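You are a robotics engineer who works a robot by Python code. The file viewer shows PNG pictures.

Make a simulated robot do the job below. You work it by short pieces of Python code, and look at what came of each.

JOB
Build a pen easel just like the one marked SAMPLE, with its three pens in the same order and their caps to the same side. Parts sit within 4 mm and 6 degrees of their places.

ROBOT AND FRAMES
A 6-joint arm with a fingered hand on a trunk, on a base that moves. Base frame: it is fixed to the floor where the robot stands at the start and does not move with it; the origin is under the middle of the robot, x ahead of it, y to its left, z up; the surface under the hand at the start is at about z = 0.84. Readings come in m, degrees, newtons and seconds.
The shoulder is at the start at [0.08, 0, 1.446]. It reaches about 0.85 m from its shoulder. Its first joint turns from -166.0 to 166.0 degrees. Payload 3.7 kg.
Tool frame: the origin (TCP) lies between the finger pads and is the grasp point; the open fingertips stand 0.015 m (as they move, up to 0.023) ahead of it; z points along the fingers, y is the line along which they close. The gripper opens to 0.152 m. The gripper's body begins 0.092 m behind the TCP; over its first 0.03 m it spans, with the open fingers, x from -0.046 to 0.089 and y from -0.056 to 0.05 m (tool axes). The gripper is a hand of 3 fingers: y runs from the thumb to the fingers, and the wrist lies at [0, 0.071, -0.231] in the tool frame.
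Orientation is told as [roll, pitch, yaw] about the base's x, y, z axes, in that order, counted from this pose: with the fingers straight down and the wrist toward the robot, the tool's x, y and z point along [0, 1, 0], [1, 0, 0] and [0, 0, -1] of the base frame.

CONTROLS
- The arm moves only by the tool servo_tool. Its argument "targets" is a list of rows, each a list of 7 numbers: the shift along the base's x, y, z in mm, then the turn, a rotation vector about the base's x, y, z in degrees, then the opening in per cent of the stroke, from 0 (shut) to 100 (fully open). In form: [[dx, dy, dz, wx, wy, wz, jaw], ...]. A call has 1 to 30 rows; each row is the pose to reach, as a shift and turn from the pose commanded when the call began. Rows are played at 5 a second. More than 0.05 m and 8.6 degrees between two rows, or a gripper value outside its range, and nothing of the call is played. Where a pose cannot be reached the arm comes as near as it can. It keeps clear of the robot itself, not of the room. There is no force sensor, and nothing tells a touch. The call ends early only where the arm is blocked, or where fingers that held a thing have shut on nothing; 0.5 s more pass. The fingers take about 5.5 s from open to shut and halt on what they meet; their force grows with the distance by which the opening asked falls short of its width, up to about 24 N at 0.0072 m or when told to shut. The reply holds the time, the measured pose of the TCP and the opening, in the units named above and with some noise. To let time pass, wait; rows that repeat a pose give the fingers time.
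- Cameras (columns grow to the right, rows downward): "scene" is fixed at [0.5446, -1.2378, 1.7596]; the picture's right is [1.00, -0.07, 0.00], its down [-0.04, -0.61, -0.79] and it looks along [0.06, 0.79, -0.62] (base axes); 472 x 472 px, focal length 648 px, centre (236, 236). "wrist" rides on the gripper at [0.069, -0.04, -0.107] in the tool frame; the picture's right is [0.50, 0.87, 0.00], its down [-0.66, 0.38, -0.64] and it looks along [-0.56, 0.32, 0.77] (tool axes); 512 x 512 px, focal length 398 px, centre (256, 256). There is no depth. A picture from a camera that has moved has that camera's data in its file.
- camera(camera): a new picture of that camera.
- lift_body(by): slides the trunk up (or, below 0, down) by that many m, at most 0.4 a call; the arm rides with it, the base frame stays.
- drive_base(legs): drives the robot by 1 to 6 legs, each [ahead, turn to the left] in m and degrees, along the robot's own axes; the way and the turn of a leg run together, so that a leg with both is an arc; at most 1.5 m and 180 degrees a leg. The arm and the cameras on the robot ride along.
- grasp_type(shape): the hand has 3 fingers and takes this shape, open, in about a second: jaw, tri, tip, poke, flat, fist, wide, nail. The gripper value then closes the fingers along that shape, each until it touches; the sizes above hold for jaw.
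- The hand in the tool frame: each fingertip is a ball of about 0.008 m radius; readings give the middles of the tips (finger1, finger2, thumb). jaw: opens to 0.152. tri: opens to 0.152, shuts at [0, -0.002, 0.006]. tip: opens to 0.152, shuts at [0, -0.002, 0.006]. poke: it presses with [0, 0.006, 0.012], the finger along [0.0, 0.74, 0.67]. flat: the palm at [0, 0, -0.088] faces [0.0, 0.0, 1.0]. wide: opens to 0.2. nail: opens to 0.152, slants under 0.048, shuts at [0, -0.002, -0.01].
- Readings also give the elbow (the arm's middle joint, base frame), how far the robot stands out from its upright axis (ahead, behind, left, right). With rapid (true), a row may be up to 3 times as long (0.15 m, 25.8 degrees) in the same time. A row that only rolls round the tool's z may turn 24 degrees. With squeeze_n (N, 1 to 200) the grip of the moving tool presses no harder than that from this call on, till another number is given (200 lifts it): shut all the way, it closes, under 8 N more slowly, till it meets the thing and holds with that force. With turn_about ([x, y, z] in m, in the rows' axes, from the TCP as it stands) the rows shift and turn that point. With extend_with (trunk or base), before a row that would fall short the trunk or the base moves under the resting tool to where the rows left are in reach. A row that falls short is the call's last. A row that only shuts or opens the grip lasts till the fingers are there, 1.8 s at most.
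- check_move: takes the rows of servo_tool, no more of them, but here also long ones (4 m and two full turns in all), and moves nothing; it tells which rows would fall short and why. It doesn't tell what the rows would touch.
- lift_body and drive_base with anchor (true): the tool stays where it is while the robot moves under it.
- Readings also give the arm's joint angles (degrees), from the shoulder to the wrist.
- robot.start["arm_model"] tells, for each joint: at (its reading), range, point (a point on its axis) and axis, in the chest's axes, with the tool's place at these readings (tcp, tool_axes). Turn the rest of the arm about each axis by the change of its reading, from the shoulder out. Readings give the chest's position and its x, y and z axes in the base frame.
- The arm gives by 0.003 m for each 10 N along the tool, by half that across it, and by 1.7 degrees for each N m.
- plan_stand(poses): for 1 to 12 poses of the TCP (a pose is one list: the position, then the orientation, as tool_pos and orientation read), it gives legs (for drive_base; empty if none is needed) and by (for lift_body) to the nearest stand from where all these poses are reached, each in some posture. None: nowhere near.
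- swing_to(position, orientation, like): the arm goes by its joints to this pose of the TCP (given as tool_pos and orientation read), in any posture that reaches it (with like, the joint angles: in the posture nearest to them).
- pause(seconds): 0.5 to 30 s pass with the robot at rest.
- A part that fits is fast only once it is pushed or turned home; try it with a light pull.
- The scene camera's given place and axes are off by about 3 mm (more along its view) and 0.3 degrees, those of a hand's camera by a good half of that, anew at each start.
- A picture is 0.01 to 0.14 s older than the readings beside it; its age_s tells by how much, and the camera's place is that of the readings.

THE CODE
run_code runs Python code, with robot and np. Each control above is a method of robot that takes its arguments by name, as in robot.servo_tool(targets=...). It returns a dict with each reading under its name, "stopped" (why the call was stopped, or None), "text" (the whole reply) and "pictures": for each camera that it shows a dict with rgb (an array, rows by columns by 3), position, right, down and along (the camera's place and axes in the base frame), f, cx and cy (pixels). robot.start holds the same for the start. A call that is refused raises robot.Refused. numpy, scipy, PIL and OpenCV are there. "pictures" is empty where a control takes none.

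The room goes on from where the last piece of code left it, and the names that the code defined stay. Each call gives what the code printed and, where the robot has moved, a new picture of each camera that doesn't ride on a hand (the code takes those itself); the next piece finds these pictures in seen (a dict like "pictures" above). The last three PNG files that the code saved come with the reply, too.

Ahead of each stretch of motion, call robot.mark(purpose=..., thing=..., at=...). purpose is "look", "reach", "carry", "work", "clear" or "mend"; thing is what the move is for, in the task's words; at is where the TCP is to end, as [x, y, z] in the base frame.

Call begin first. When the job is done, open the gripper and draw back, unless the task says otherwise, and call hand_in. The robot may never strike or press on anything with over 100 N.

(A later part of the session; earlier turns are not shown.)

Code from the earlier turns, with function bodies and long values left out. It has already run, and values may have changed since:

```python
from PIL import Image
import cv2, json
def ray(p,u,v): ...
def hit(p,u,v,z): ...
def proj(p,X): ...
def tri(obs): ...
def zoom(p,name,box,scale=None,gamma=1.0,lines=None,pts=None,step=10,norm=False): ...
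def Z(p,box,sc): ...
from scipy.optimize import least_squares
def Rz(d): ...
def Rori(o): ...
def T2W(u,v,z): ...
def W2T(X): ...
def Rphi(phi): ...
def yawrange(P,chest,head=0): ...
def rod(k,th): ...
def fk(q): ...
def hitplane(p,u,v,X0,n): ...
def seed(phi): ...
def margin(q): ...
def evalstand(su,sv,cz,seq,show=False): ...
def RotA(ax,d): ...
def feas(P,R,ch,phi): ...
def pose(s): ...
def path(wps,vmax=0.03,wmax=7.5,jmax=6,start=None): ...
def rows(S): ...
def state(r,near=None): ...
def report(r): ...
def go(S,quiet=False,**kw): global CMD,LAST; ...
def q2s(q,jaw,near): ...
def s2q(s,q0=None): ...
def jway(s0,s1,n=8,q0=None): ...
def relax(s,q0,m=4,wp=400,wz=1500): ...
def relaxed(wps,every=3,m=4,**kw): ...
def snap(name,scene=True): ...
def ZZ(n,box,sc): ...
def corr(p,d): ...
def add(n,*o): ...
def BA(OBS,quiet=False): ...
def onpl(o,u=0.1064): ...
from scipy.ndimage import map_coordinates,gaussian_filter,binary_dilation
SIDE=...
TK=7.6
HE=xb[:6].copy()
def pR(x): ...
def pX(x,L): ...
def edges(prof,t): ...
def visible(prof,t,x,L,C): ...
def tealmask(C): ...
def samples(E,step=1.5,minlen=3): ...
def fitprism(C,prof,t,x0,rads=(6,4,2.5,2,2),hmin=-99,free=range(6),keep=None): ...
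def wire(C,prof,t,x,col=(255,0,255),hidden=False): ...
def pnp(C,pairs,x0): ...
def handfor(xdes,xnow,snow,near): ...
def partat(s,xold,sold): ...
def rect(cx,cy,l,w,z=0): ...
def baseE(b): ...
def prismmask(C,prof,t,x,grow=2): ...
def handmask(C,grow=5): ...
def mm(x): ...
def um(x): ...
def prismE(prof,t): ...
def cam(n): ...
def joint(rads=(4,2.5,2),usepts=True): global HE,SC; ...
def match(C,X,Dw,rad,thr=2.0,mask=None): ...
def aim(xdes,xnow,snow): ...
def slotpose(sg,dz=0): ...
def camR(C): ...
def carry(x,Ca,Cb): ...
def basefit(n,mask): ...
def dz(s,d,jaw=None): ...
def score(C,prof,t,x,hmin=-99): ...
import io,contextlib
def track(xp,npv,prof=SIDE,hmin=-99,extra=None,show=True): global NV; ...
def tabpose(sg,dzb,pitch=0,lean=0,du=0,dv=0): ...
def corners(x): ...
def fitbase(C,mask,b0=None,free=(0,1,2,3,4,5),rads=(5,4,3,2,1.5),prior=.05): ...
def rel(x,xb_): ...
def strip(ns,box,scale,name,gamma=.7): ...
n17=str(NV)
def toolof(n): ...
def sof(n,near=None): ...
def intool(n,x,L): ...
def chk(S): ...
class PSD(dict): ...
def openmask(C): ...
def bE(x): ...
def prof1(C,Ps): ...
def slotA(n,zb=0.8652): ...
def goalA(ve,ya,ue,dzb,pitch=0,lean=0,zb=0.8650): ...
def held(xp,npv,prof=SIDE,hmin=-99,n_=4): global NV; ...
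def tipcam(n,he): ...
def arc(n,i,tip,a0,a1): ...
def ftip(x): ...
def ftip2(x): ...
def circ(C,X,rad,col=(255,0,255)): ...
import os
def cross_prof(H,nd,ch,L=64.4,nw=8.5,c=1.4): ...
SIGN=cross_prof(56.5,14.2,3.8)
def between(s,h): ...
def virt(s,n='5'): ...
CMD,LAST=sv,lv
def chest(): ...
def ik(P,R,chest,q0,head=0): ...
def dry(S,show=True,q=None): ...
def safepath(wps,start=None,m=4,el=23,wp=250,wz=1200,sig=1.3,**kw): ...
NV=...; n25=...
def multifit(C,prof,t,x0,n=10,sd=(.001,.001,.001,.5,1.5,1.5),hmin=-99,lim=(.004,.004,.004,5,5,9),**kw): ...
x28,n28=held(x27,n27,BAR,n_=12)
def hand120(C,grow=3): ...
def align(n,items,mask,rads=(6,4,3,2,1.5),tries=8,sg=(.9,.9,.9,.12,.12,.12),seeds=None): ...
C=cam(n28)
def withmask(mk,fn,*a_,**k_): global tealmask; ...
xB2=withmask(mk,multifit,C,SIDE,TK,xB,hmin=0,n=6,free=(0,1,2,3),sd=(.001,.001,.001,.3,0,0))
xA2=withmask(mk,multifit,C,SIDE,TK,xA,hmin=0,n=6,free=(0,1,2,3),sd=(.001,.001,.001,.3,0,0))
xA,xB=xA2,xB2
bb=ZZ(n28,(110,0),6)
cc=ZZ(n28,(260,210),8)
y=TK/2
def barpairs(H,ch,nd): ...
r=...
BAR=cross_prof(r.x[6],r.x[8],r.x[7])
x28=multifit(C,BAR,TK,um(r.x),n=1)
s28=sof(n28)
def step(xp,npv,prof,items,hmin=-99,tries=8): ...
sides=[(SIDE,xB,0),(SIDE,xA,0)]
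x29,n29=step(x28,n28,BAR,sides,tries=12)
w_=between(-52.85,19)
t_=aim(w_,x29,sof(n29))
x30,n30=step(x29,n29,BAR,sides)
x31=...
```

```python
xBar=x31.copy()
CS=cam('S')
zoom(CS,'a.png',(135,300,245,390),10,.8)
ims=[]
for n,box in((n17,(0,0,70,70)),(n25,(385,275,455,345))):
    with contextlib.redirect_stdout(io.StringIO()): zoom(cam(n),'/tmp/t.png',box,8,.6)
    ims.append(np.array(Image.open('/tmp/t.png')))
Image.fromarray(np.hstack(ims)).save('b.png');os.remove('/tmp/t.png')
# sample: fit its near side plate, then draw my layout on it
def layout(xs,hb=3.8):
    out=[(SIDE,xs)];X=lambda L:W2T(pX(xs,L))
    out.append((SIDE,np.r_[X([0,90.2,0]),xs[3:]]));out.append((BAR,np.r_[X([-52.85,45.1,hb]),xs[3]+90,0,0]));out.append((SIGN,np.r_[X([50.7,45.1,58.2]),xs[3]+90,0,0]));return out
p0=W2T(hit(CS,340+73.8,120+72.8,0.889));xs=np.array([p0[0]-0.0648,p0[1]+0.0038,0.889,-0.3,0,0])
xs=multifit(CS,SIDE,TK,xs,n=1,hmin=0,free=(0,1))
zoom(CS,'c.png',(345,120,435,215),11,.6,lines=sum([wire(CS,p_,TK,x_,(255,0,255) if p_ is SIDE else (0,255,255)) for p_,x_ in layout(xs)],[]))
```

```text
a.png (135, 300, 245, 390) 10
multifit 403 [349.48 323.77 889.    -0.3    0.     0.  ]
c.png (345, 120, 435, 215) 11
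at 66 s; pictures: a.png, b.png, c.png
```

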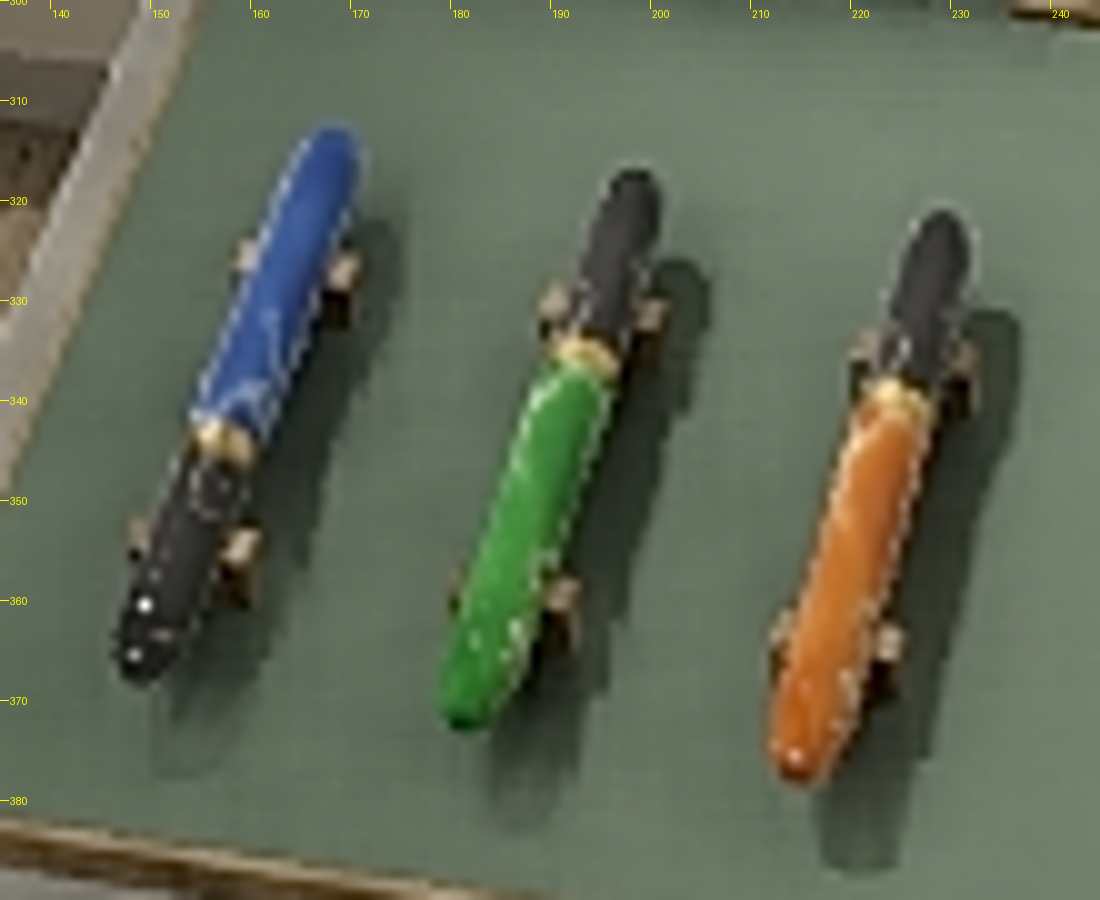

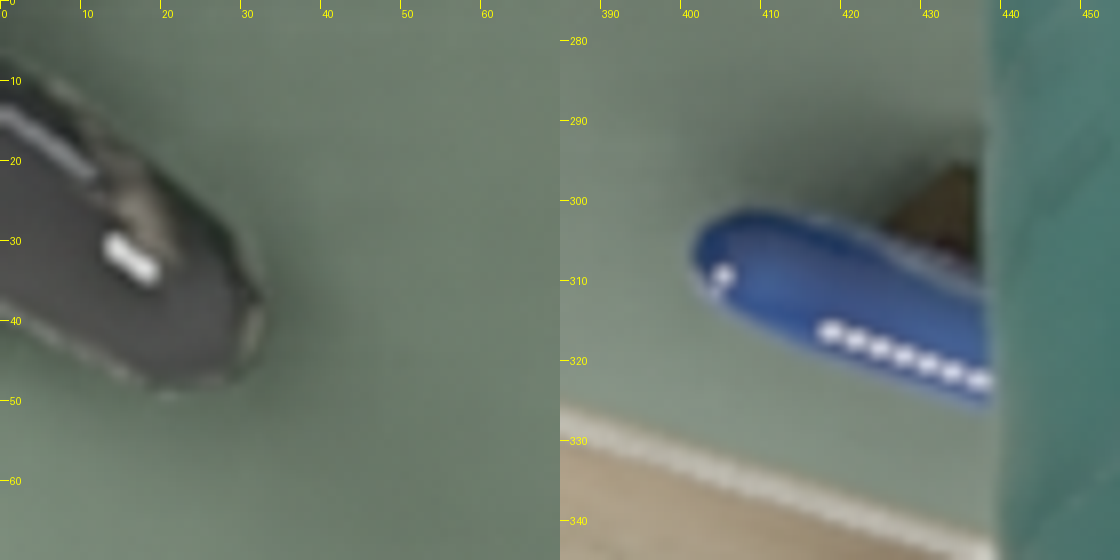

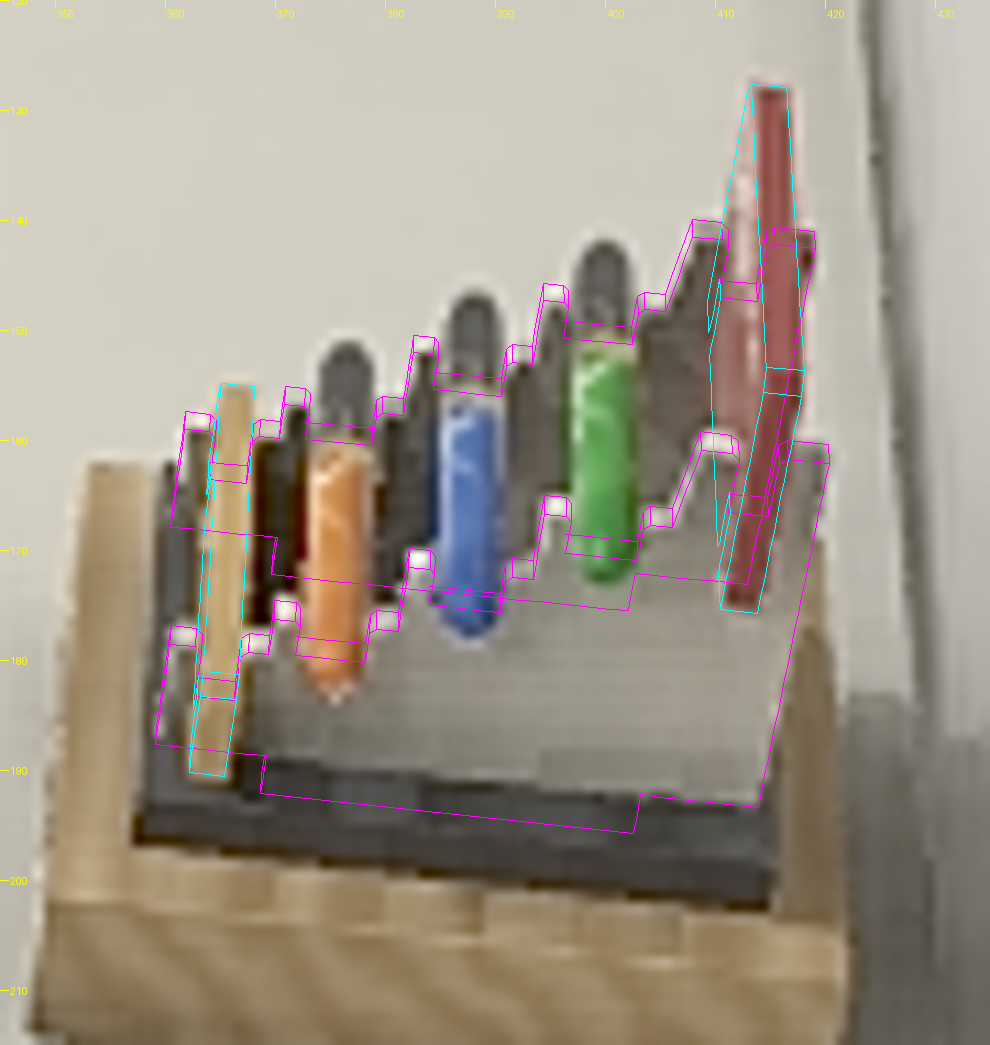

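```python
pS=Z(CS,(135,300),10)
for nm,o in(('orange cap',[pS(941,233),(cam(n17),20.5,36.5)]),('blue end',[pS(334,149),(cam(n25),407.5,307.3)])):
    X,er=tri(o);print(nm,W2T(X),er)
zp=0.870
for nm,a_,b_ in(('blue',(334,149),(138,662)),('green',(635,191),(464,707)),('orange',(941,233),(797,761))):
    A_,B_=W2T(hit(*pS(*a_),zp)),W2T(hit(*pS(*b_),zp));print(nm,A_,B_,(A_+B_)/2,np.linalg.norm(A_-B_))
sS=Z(CS,(345,120),11)
for nm,a_,b_,h_ in(('orange',(347,361),(335,679),33.4),('blue',(475,311),(471,617),49.4),('green',(605,260),(604,564),65.6)):
    A_,B_=[pR(xs).T@(hit(*sS(*q),xs[2]+h_/1000)-T2W(*xs[:3]))*1000 for q in(a_,b_)];print(nm,np.round((A_+B_)/2-[0,45.1,0],1),round(np.linalg.norm(A_-B_),1))
```

```text
orange cap [ 0.0589 -0.1575  0.8667] [array([0., 0.]), array([ 0.1, -0. ])]
blue end [-0.0608 -0.1561  0.8659] [array([0.1, 0.1]), array([-0.1,  0.1])]
blue [-0.0595 -0.16    0.87  ] [-0.0604 -0.2895  0.87  ] [-0.06   -0.2247  0.87  ] 0.12947769212630839
green [-0.0001 -0.1604  0.87  ] [-0.0012 -0.2889  0.87  ] [-0.0007 -0.2246  0.87  ] 0.1284732776588295
orange [ 0.0595 -0.1606  0.87  ] [ 0.0588 -0.29    0.87  ] [ 0.0591 -0.2253  0.87  ] 0.129378964432376
orange [-29.3  -0.9  33.4] 133.2
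blue [-3.1  1.3 49.4] 128.7
green [22.6  1.1 65.6] 128.4
at 66 s; pictures: none, as the robot has not moved
```

```python
op=CMD.copy();op[2]=0.8885;op[0]-=0.0008
Op=[np.r_[(CMD+(op-CMD)*f)[:6],j] for f,j in((.6,12),(1,16),(1,20),(1,22))];Op[-1][2]+=0.004
gO=np.array([0.0586+0.0055,-0.221,0.8715,119.6,0,0,27])
Sc=path([[-0.040,-0.006,0.92,118.5,-1,0,24],[-0.036,-0.014,0.948,119,0,0,25]],start=Op[-1],vmax=0.022)
Sr=path([[-0.02,-0.075,0.958,119.6,0,0,27],[0.03,-0.17,0.945,119.6,0,0,27],dz(gO,0.04)-[.002,-.004,0,0,0,0,0],dz(gO,0.02),gO],start=Sc[-1],vmax=0.026)
m=dry(np.vstack([Sc,Sr]));tx=robot.check_move(targets=rows(np.vstack([Sc,Sr])))['text'];print(tx)
if m>=1 and 'every row' in tx:
    robot.mark(purpose='clear',thing='front bar of the easel',at=[float(x) for x in T2W(*Sc[-1,:3])])
    go(np.vstack([Op,Sc]));NV+=1;n32=str(NV);snap(n32)
    robot.mark(purpose='reach',thing='orange pen',at=[float(x) for x in T2W(*gO[:3])])
    go(Sr);NV+=1;n33=str(NV);snap(n33)
    C=cam(n32);zoom(C,'b.png',(0,0,512,512),2,0.8,step=20)
    zoom(cam(n33),'a.png',(0,0,512,512),2,0.8,step=20)
```

```text
16 margins [29, 27, 26, 25, 25, 27, 29, 31, 30, 29, 28, 28, 28, 30, 32, 34] end [  21.   29.    0.   55.  -26.  -52. -138.]
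every row is in reach
fingertips at the last pose, as now bent (base frame): [[0.571, -0.434, 0.865], [0.592, -0.433, 0.867], [0.589, -0.445, 0.868]]
t 68.8 stopped None 
 cmd  [ -0.036  -0.014   0.948 119.     -0.      0.     25.   ] 
 meas [ -0.0358  -0.0137   0.9466 119.0996   0.0289   0.3594  24.5395] 
 tips [[0.0219, 0.0121, 0.0057], [-0.0226, 0.0124, 0.0062], [0.0006, -0.0261, 0.007]] gap 0.0373 q [-5.7, 1.6, 0.0, 111.8, -33.2, -90.2, -128.0] chest [0.1638, -0.0302, 1.446]
t 71.7 stopped None 
 cmd  [  0.0641  -0.221    0.8715 119.6      0.       0.      27.    ] 
 meas [  0.0647  -0.2221   0.8712 120.0009   0.433    0.25    26.7105] 
 tips [[0.0244, 0.0134, 0.0064], [-0.0235, 0.0138, 0.0066], [0.0, -0.0282, 0.006]] gap 0.0406 q [21.1, 28.7, 0.0, 55.6, -25.1, -51.2, -138.5] chest [0.1635, -0.0302, 1.446]
b.png (0, 0, 512, 512) 2
a.png (0, 0, 512, 512) 2
at 72 s; pictures: scene, b.png, a.png
```

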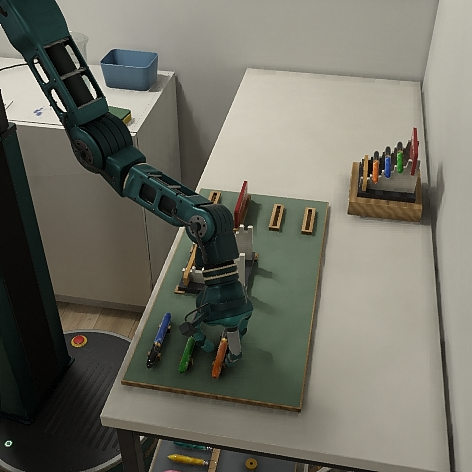

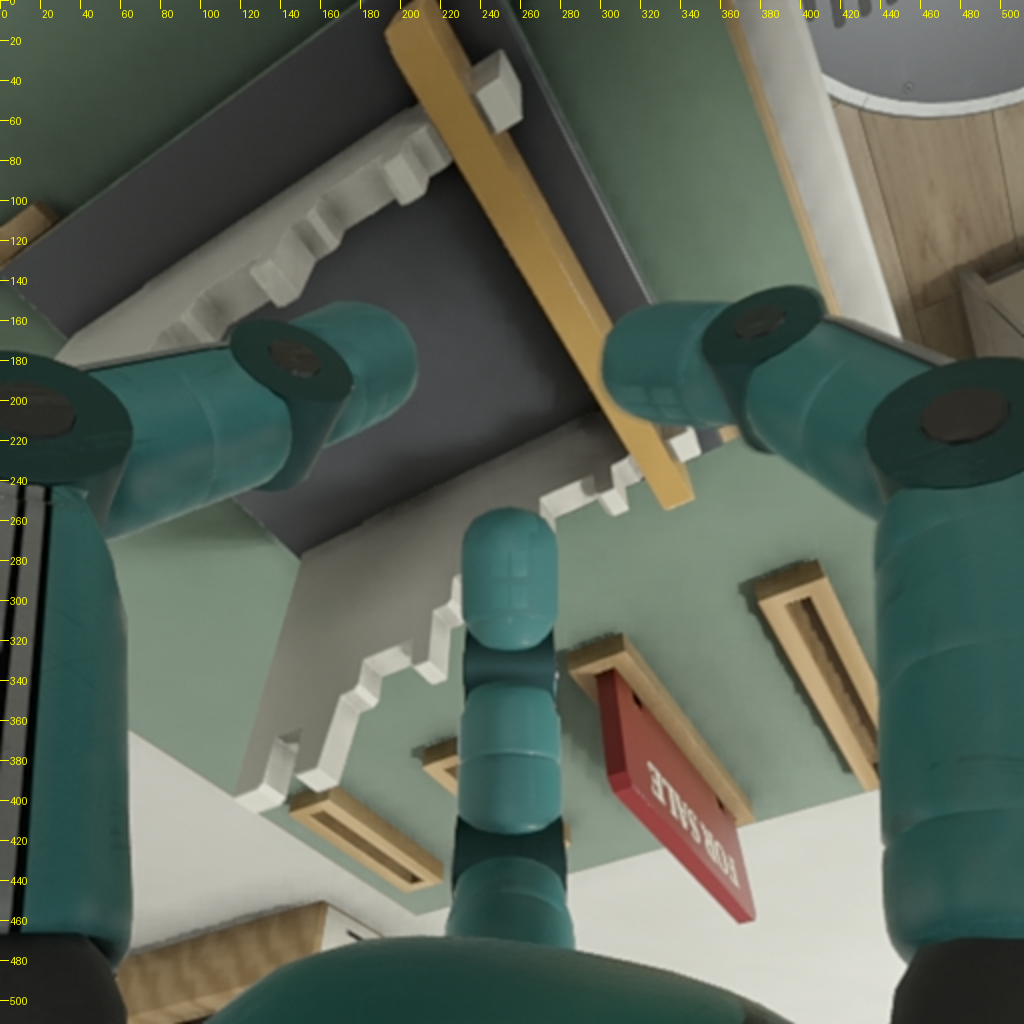

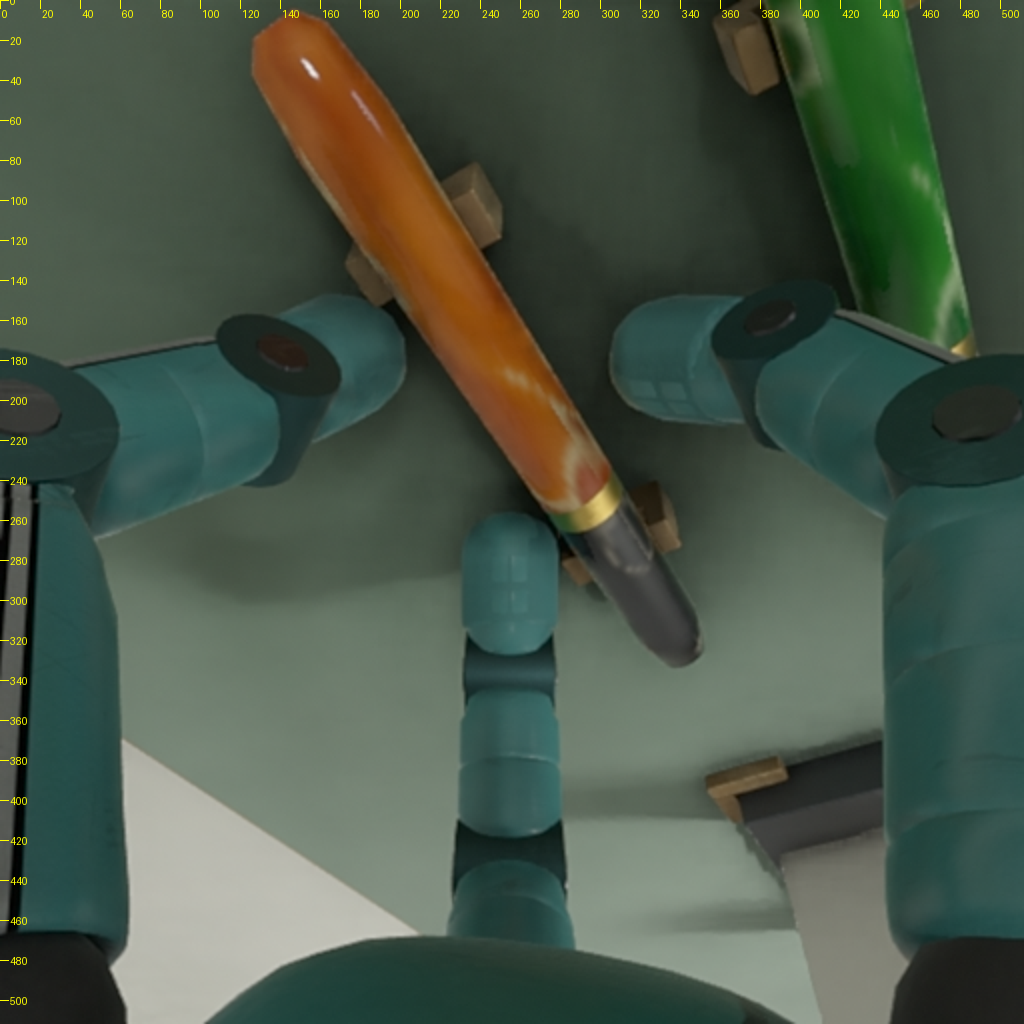

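```python
from scipy.spatial import ConvexHull
PEN=np.array([69.,7.0,6.0,4.0])  # half length, radius, radius 7 mm and 1 mm from the end
def penpts(x,g_):
    L,R,r1,r2=g_;pr=[(L-18,R),(L-7,r1),(L-1,r2),(L,r2*.5)];a_=np.linspace(0,2*np.pi,48,endpoint=False)
    return pX(x,np.vstack([np.c_[np.full(48,sg*s),r*np.cos(a_),r*np.sin(a_)] for s,r in pr for sg in(1,-1)]))
def penhull(C,x,g_):
    X=penpts(x,g_);q=proj(C,X);H=ConvexHull(q);return X[H.vertices],H.equations
def penmask(C,x,grow=3):
    H=C['rgb'].shape[0];M=np.zeros((H,H),np.uint8);cv2.fillPoly(M,[np.round(proj(C,penhull(C,x,PEN)[0])-.5).astype(np.int32)],1);return binary_dilation(M>0,iterations=grow)
def penline(C,x,col=(255,0,255)): X=penhull(C,x,PEN)[0];return [(np.vstack([X,X[:1]]),col)]
def fitpen(C,x0,mask,free=(0,1,2,3,4),shape=False,rads=(8,6,4,3,2,1.5),prior=.1,quiet=False):
    x=np.array(x0,float);g_=PEN.copy();free=list(free);sc=np.array([1e-3]*3+[1]*3)
    for rad in rads:
        X=penhull(C,x,g_)[0];X=np.vstack([X,X[:1]]);q=proj(C,X);c_=np.r_[0,np.cumsum(np.linalg.norm(np.diff(q,axis=0),axis=1))];tt=np.arange(0,c_[-1],2.5 if C['f']<500 else 1)
        q1,q2=[np.c_[np.interp(t,c_,q[:,0]),np.interp(t,c_,q[:,1])] for t in(tt,tt+.3)]
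        up=lambda q:C['position']+.1*(C['along']+np.outer(q[:,0]-C['cx'],C['right'])/C['f']+np.outer(q[:,1]-C['cy'],C['down'])/C['f'])
        Xs=up(q1);D=up(q2)-Xs;D/=np.linalg.norm(D,axis=1)[:,None]+1e-12
        m,nn,ok,w_=match(C,Xs,D,rad,mask=mask)
        def upd(d):
            y=x.copy();y[free]+=d[:len(free)]*sc[free];return y,(g_+d[len(free):] if shape else g_)
        def f(d):
            E=penhull(C,*upd(d))[1];return np.r_[(m[ok]@E[:,:2].T+E[:,2]).max(1)*w_[ok],d*prior]
        r=least_squares(f,np.zeros(len(free)+4*shape),loss='soft_l1',f_scale=rad/4,diff_step=None,x_scale=1.0);x,g_=upd(r.x)
    er=r.fun[:ok.sum()]/w_[ok];s_=(w_[ok]*np.exp(-.5*(er/.8)**2)).sum()
    if not quiet: print('pen',np.round(mm(x),2),g_ if shape else '',ok.sum(),round(s_),np.round(np.median(np.abs(er)),2))
    return x,g_,s_
C=cam(n33);xo,PEN,_=fitpen(C,[0.0586,-0.221,0.8663,89.6,0,0],openmask(C),free=(0,1,3),shape=True);print(intool(n33,xo,[0,0,0]))
zoom(C,'a.png',(80,0,420,360),3,0.8,lines=penline(C,xo),step=20)
```

```text
pen [  59.74 -220.89  866.3    89.61    0.      0.  ] [67.2243  7.1331  6.2884  5.1572] 300 259 0.15
[5.25 1.98 6.28]
a.png (80, 0, 420, 360) 3
at 72 s; pictures: a.png
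```

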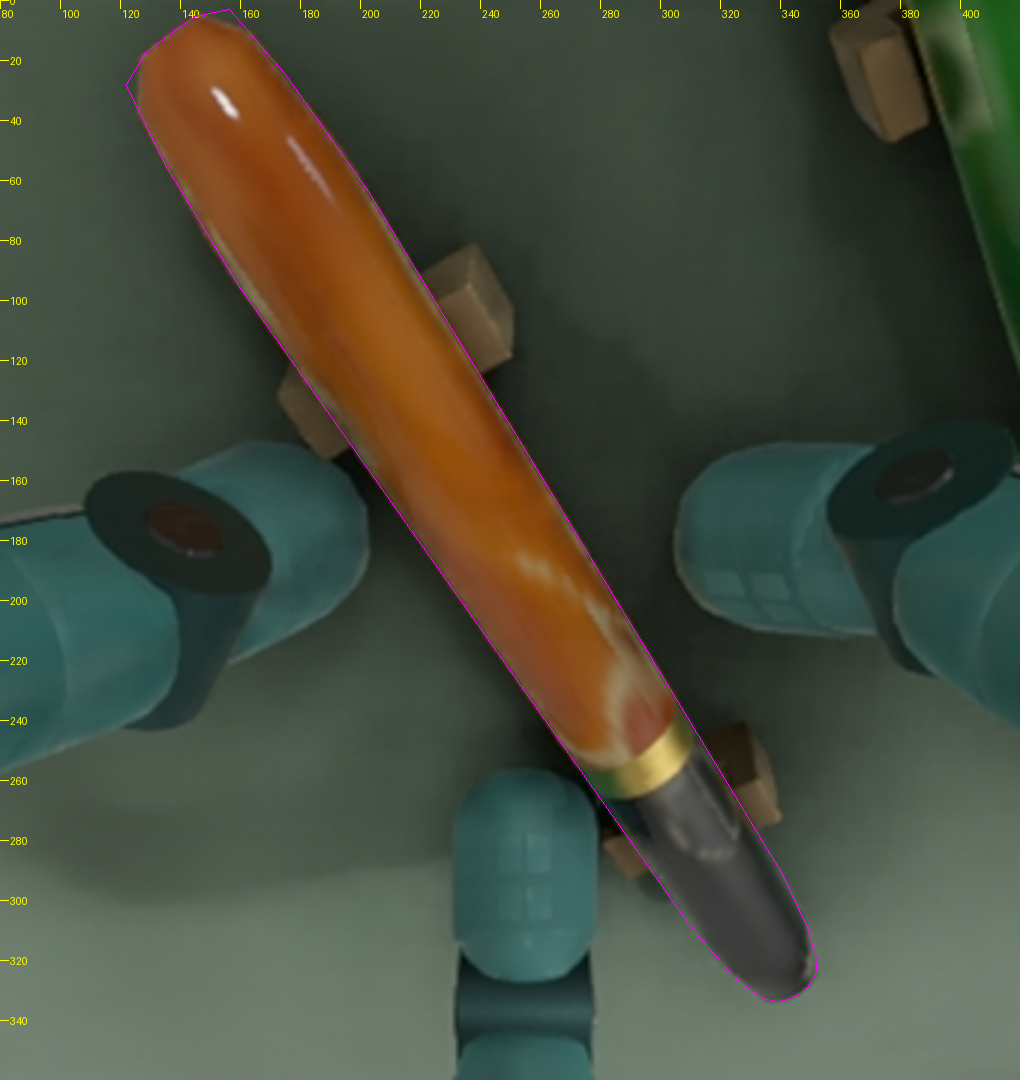

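```python
t_=dz(CMD,-0.001,22);t1=dz(t_,0,17);t2=dz(t_,0,0);t2[0]+=0.002
go([t_,t1,t2],squeeze_n=8)
def penview(xp,npv,free=(0,1,2,3,4),maskf=hand120):
    global NV
    NV+=1;n=str(NV);snap(n);C=cam(n);x0=carry(xp,cam(npv),C) if npv else xp;rs=np.random.RandomState(0);best=None;fr=np.zeros(6);fr[list(free)]=1
    for i in range(8):
        xi=(x0 if i%2==0 else best[0])+(rs.randn(6)*[.002,.0015,.001,1,1,0]*fr if i else 0)
        o=fitpen(C,xi,maskf(C),free=free,quiet=True)
        if best is None or o[2]>best[2]: best=o
    x=best[0];print('pen',np.round(mm(x),2),round(best[2]),'in tool',intool(n,x,[0,0,0]))
    zoom(C,'a.png',(0,0,512,470),2.2,0.8,lines=penline(C,x),step=20);return x,n
x34,n34=penview(xo,None)
```

```text
t 73.2 stopped None 
 cmd  [  0.0661  -0.221    0.8705 119.6      0.       0.       0.    ] 
 meas [  0.0657  -0.2203   0.8697 120.0009   0.433    0.25    10.6579] 
 tips [[0.0171, 0.0105, 0.0079], [-0.0138, 0.0082, 0.0077], [0.0001, -0.0171, 0.0064]] gap 0.0162 q [20.9, 28.9, 0.0, 54.7, -25.4, -50.7, -138.0] chest [0.1633, -0.0301, 1.446]
pen [  59.48 -221.56  866.22   89.6     0.09    0.  ] 209 in tool [5.93 1.44 4.57]
a.png (0, 0, 512, 470) 2.2
at 73 s; pictures: scene, a.png
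```

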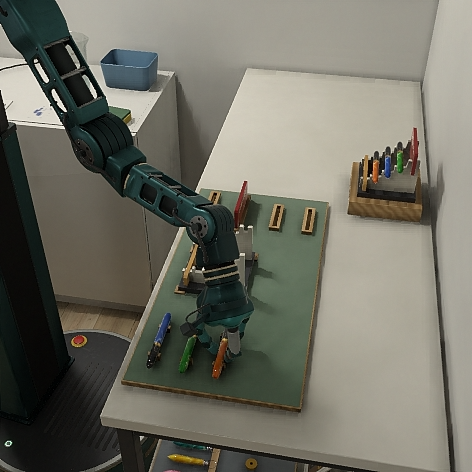

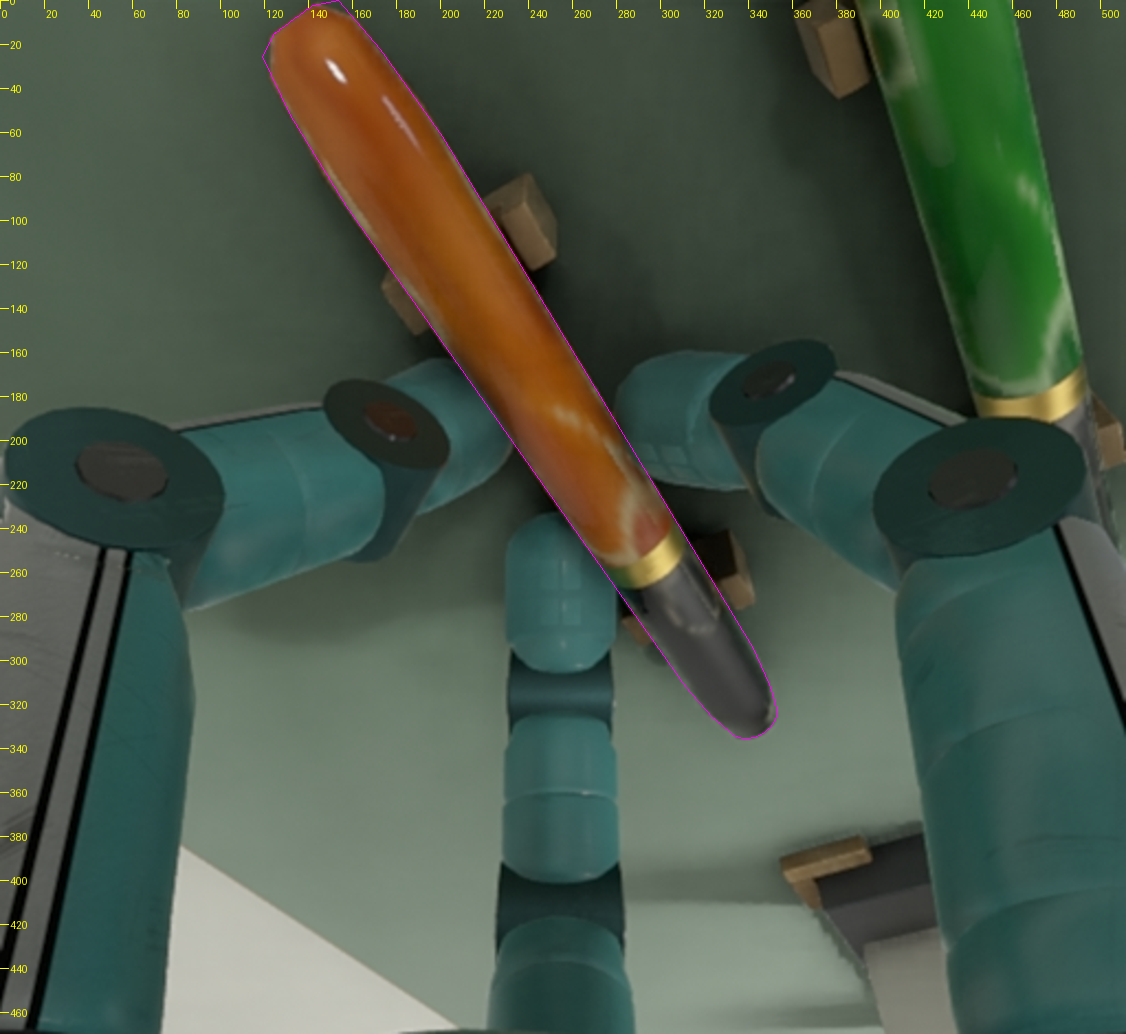

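```python
def pengoal(s,h,x,n,pitch,near=120,flip=False):
    # hand pose that puts the pen's axis in the notch pair, with the wanted hand pitch
    tg=between(s,h);tg[3]+=180*flip;sn=sof(n)
    def hs(l): y=tg.copy();y[5]=l;return handfor(y,x,sn,near)
    l=least_squares(lambda l:hs(l[0])[4]-pitch,[x[5]]).x[0];return hs(l)
goal=pengoal(-29.8,33.5,x34,n34,-14);print(goal)
robot.mark(purpose='carry',thing='orange pen',at=[float(x) for x in T2W(*goal[:3])])
go([dz(CMD,0.004),dz(CMD,0.011),dz(CMD,0.02)])
x35,n35=penview(x34,n34)
```

```text
[ -0.0175  -0.0034   0.9011 119.5332 -14.       0.3828   0.    ]
t 74.4 stopped None 
 cmd  [  0.0661  -0.221    0.8905 119.6      0.       0.       0.    ] 
 meas [  0.0646  -0.2207   0.8902 120.1011   0.4827   0.1642  10.5263] 
 tips [[0.016, 0.0089, 0.0065], [-0.0073, 0.0052, 0.0031], [0.0002, -0.011, 0.0028]] gap 0.016 q [20.9, 27.9, 0.0, 60.9, -23.8, -55.4, -140.6] chest [0.1634, -0.0301, 1.446]
pen [  57.98 -224.67  890.57   90.76   -1.98   -0.03] 214 in tool [9.04 1.08 0.46]
a.png (0, 0, 512, 470) 2.2
at 74 s; pictures: scene, a.png
```

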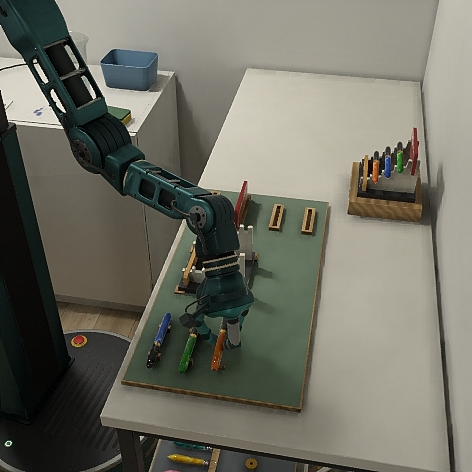

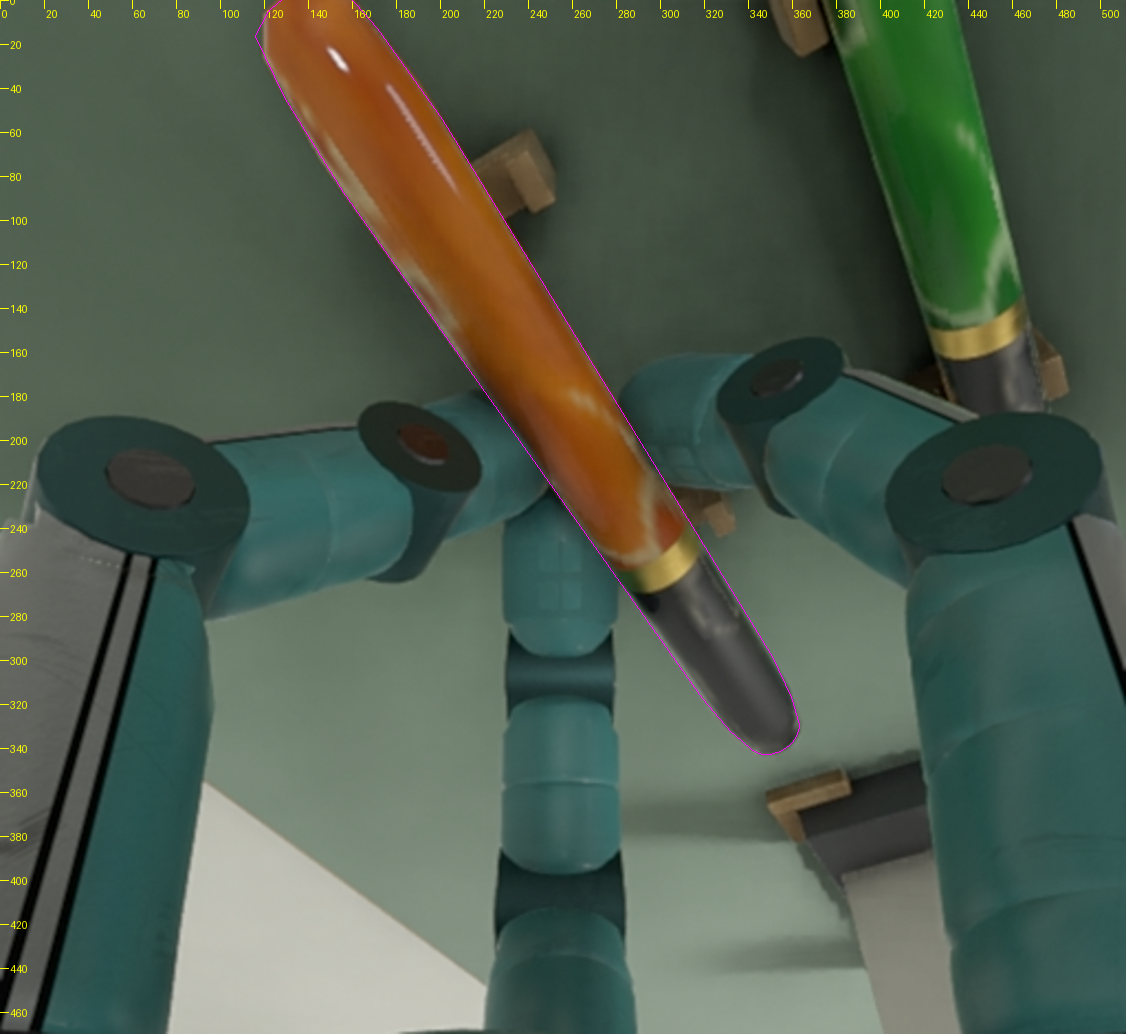

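```python
Ct=tipcam(n35,HE)
KN={}
for nm,q in dict(pip=(68,217),dip=(192,201),pip26=(17,205),dip26=(141,175)).items():
    X=hitplane(Ct,q[0],q[1],[0.0085,0,0],np.array([1.,0,0]));KN[nm]=(-X[1],X[2]);print(nm,X)
def fingerballs(opened=False):
    ch=np.array([(0.028 if opened else 0.016,0.006),KN['dip26' if opened else 'dip'],KN['pip26' if opened else 'pip'],(0.037,-0.09)]);P=np.vstack([np.linspace(a_,b_,8) for a_,b_ in zip(ch[:-1],ch[1:])])
    return np.vstack([np.c_[P[:,0]*np.cos(a_),P[:,0]*np.sin(a_),P[:,1]] for a_ in np.radians([30,150,270])])
def dist_prism(X,prof,x):
    L=(X-T2W(*x[:3]))@pR(x)*1000;d2=np.array([-cv2.pointPolygonTest(prof.astype(np.float32),(float(l[0]),float(l[2])),True) for l in L])
    return np.hypot(np.maximum(d2,0),np.maximum(np.abs(L[:,1])-TK/2,0))
def room(s,opened=False,items=None):
    P,R=pose(np.array(s,float));X=P+fingerballs(opened)@R.T
    return [round(float(dist_prism(X,p_,x_).min()-9.5),1) for p_,x_ in (items or [(SIDE,xB),(SIDE,xA)])]
for s_,h_ in((-29.8,37),(-3.55,53),(22.6,69)):
  for pt in(0,-8,-15,-22):
    g_=pengoal(s_,h_,x35,n35,pt);print(s_,pt,np.round(g_,4),room(g_),room(g_,True),round(margin(s2q(g_))))
```

```text
pip [ 0.0085 -0.0494 -0.0382]
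dip [ 0.0085 -0.0249 -0.0126]
pip26 [ 0.0085 -0.0583 -0.0406]
dip26 [ 0.0085 -0.0398 -0.0116]
-29.8 0 [ -0.0158  -0.0017   0.9019 118.4978  -0.      -1.945    0.    ] [1.9, -1.3] [-3.6, -5.5] 32
-29.8 -8 [ -0.0159  -0.0017   0.9007 118.7633  -8.      -1.8505   0.    ] [-4.3, -7.5] [-9.1, -8.7] 26
-29.8 -15 [ -0.016   -0.0017   0.8997 118.9906 -15.      -1.797    0.    ] [-6.8, -9.5] [-9.5, -9.5] 23
-29.8 -22 [ -0.0163  -0.0017   0.8987 119.2204 -22.      -1.7712   0.    ] [-6.8, -9.5] [-9.5, -9.5] 20
-3.55 0 [  0.0105  -0.0018   0.9178 118.48    -0.      -1.945    0.    ] [2.1, -0.1] [-1.8, -5.3] 30
-3.55 -8 [  0.0104  -0.0018   0.9167 118.7454  -8.      -1.848    0.    ] [-4.4, -6.0] [-8.1, -8.6] 25
-3.55 -15 [  0.0103  -0.0018   0.9156 118.9722 -15.      -1.7923   0.    ] [-6.9, -9.5] [-9.5, -9.5] 22
-3.55 -22 [  0.01    -0.0018   0.9147 119.2013 -22.      -1.7641   0.    ] [-7.0, -9.5] [-9.5, -9.5] 20
22.6 0 [  0.0366  -0.0019   0.9338 118.4622   0.      -1.945    0.    ] [6.9, 0.1] [-2.1, -7.1] 29
22.6 -8 [  0.0366  -0.0019   0.9326 118.7274  -8.      -1.8455   0.    ] [3.6, -3.0] [-4.9, -9.5] 24
22.6 -15 [  0.0364  -0.0019   0.9316 118.9538 -15.      -1.7875   0.    ] [0.6, -5.7] [-6.8, -9.5] 21
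22.6 -22 [  0.0361  -0.0019   0.9306 119.182  -22.      -1.7569   0.    ] [-2.8, -8.9] [-8.3, -9.5] 20
at 74 s; pictures: none, as the robot has not moved
```

```python
def fingerballs(rt):
    rt=np.broadcast_to(rt,3);out=[]
    for r_,a_ in zip(rt,np.radians([30,150,270])):
        f=(r_-0.011)/(0.028-0.011);mix=lambda n:np.array(KN[n])*(1-f)+np.array(KN[n+'26'])*f
        ch=np.array([(r_,0.006),mix('dip'),mix('pip'),(0.037,-0.09)]);P=np.vstack([np.linspace(p_,q_,8) for p_,q_ in zip(ch[:-1],ch[1:])])
        out.append(np.c_[P[:,0]*np.cos(a_),P[:,0]*np.sin(a_),P[:,1]])
    return np.vstack(out)
def roompen(s,rt,xp):
    P,R=pose(np.array(s,float));L=(P+fingerballs(rt)@R.T-T2W(*xp[:3]))@pR(xp)*1000;return round(float(np.hypot(L[:,1],L[:,2]).min()-7.1-8.5),1)
for pt in(0,4,8,12,16):
  for h_ in(37,39,41):
    g_=pengoal(-29.8,h_,x35,n35,pt);o_=g_.copy();o_[0]-=0.002;o_[2]+=0.001
    print(pt,h_,np.round(g_[:3],4),'closed',room(g_,[.02,.01,.011]),room(g_,[.02,.01,.011],[(BAR,xBar)]),'open',room(o_,.0224),room(o_,.0224,[(BAR,xBar)]))
```

```text
0 37 [-0.0158 -0.0017  0.9019] closed [1.9, -1.1] [-1.0] open [0.1, -1.8] [-3.9]
0 39 [-0.0158 -0.0017  0.9039] closed [3.0, -0.2] [0.0] open [1.1, -1.2] [-2.1]
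0 41 [-0.0158 -0.0017  0.9059] closed [4.3, 0.8] [1.3] open [2.2, -0.3] [-0.3]
4 37 [-0.0159 -0.0017  0.9025] closed [4.9, 2.0] [-1.4] open [3.2, -0.4] [-4.3]
4 39 [-0.0159 -0.0017  0.9045] closed [6.0, 2.9] [-0.0] open [4.1, 0.1] [-2.8]
4 41 [-0.0159 -0.0017  0.9065] closed [7.3, 3.6] [1.1] open [4.7, 1.0] [-1.0]
8 37 [-0.0159 -0.0017  0.903 ] closed [8.0, 4.7] [-1.7] open [5.6, -0.4] [-4.5]
8 39 [-0.0159 -0.0017  0.905 ] closed [9.1, 5.6] [-0.5] open [6.6, 0.4] [-3.2]
8 41 [-0.0159 -0.0017  0.907 ] closed [10.0, 6.5] [1.0] open [7.3, 1.3] [-1.6]
12 37 [-0.0161 -0.0017  0.9036] closed [11.1, 5.3] [-2.3] open [6.1, -0.2] [-4.8]
12 39 [-0.0161 -0.0017  0.9056] closed [11.9, 6.7] [-0.8] open [7.0, 0.7] [-3.4]
12 41 [-0.0161 -0.0017  0.9076] closed [12.8, 7.8] [0.6] open [7.9, 1.6] [-2.0]
16 37 [-0.0162 -0.0017  0.9042] closed [12.1, 6.1] [-2.9] open [6.6, 0.1] [-5.3]
16 39 [-0.0162 -0.0017  0.9062] closed [13.3, 7.3] [-1.4] open [7.5, 1.2] [-3.8]
16 41 [-0.0162 -0.0017  0.9082] closed [14.5, 8.5] [0.3] open [8.4, 2.1] [-2.2]
at 74 s; pictures: none, as the robot has not moved
```

```python
goal=pengoal(-29.8,50,x35,n35,3);goal[1]-=0.001
S=path([[0.055,-0.212,0.92,119.6,0,0,0],[-0.005,-0.14,0.953,119,2,-1,0],[-0.018,-0.06,0.955,118.6,3,-2,0],dz(goal,0.032)-[0,.003,0,0,0,0,0],dz(goal,0.015),goal],vmax=0.022);dry(S)
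print([min(room(s,[.02,.01,.011])) for s in S])
go(S)
x36,n36=penview(x35,n35)
built=[(SIDE,xB,0),(SIDE,xA,0),(BAR,xBar,0)];PENS=[]
def penalign(x,n):
    Cb=cam(n);mk=hand120(Cb,6)|penmask(Cb,x)
    for p_ in PENS: mk|=penmask(Cb,p_,5)
    align(n,built,mk,tries=12);x=carry(x,Cb,cam(n));C=cam(n);print('pen',np.round(mm(x),2))
    zoom(C,'a.png',(0,0,512,470),2.2,0.8,lines=penline(C,x)+sum([wire(C,p_,TK,x_,(0,255,255)) for p_,x_,_ in built],[]),step=20)
    C=cam('S'+n);zoom(C,'c.png',(160,195,270,305),10,.7,lines=penline(C,x));return x
x36=penalign(x36,n36);print('want',np.round(mm(between(-29.8,50)),2))
```

```text
15 margins [30, 28, 27, 27, 27, 28, 30, 32, 34, 32, 30, 28, 27, 30, 32] end [ -10.    2.    0.  104.  -37.  -83. -119.]
[114.4, 106.7, 95.7, 84.2, 72.3, 61.5, 51.1, 43.4, 30.8, 22.7, 22.3, 21.8, 28.8, 15.6, 8.0]
t 77.7 stopped None 
 cmd  [ -0.0158  -0.0028   0.9153 118.3819   3.      -1.9907   0.    ] 
 meas [ -0.016   -0.0029   0.9147 118.5004   3.0131  -1.7779  10.4605] 
 tips [[0.016, 0.0089, 0.0065], [-0.0081, 0.0047, 0.0028], [0.001, -0.0094, 0.0028]] gap 0.0159 q [-9.5, 1.7, 0.0, 103.5, -37.2, -82.9, -118.7] chest [0.1636, -0.0303, 1.446]
pen [-24.98  -7.5  913.83  89.63   0.32  -2.61] 214 in tool [ 9.38  0.91 -0.44]
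a.png (0, 0, 512, 470) 2.2
view corr [ 0.33  1.04  0.03 -0.13  0.3   0.17] 376 606 0.41
pen [-25.36  -6.03 914.6   89.7    0.04  -2.38]
a.png (0, 0, 512, 470) 2.2
c.png (160, 195, 270, 305) 10
want [-24.26  -5.13 914.53  89.18   0.     0.  ]
at 78 s; pictures: scene, a.png, c.png
```

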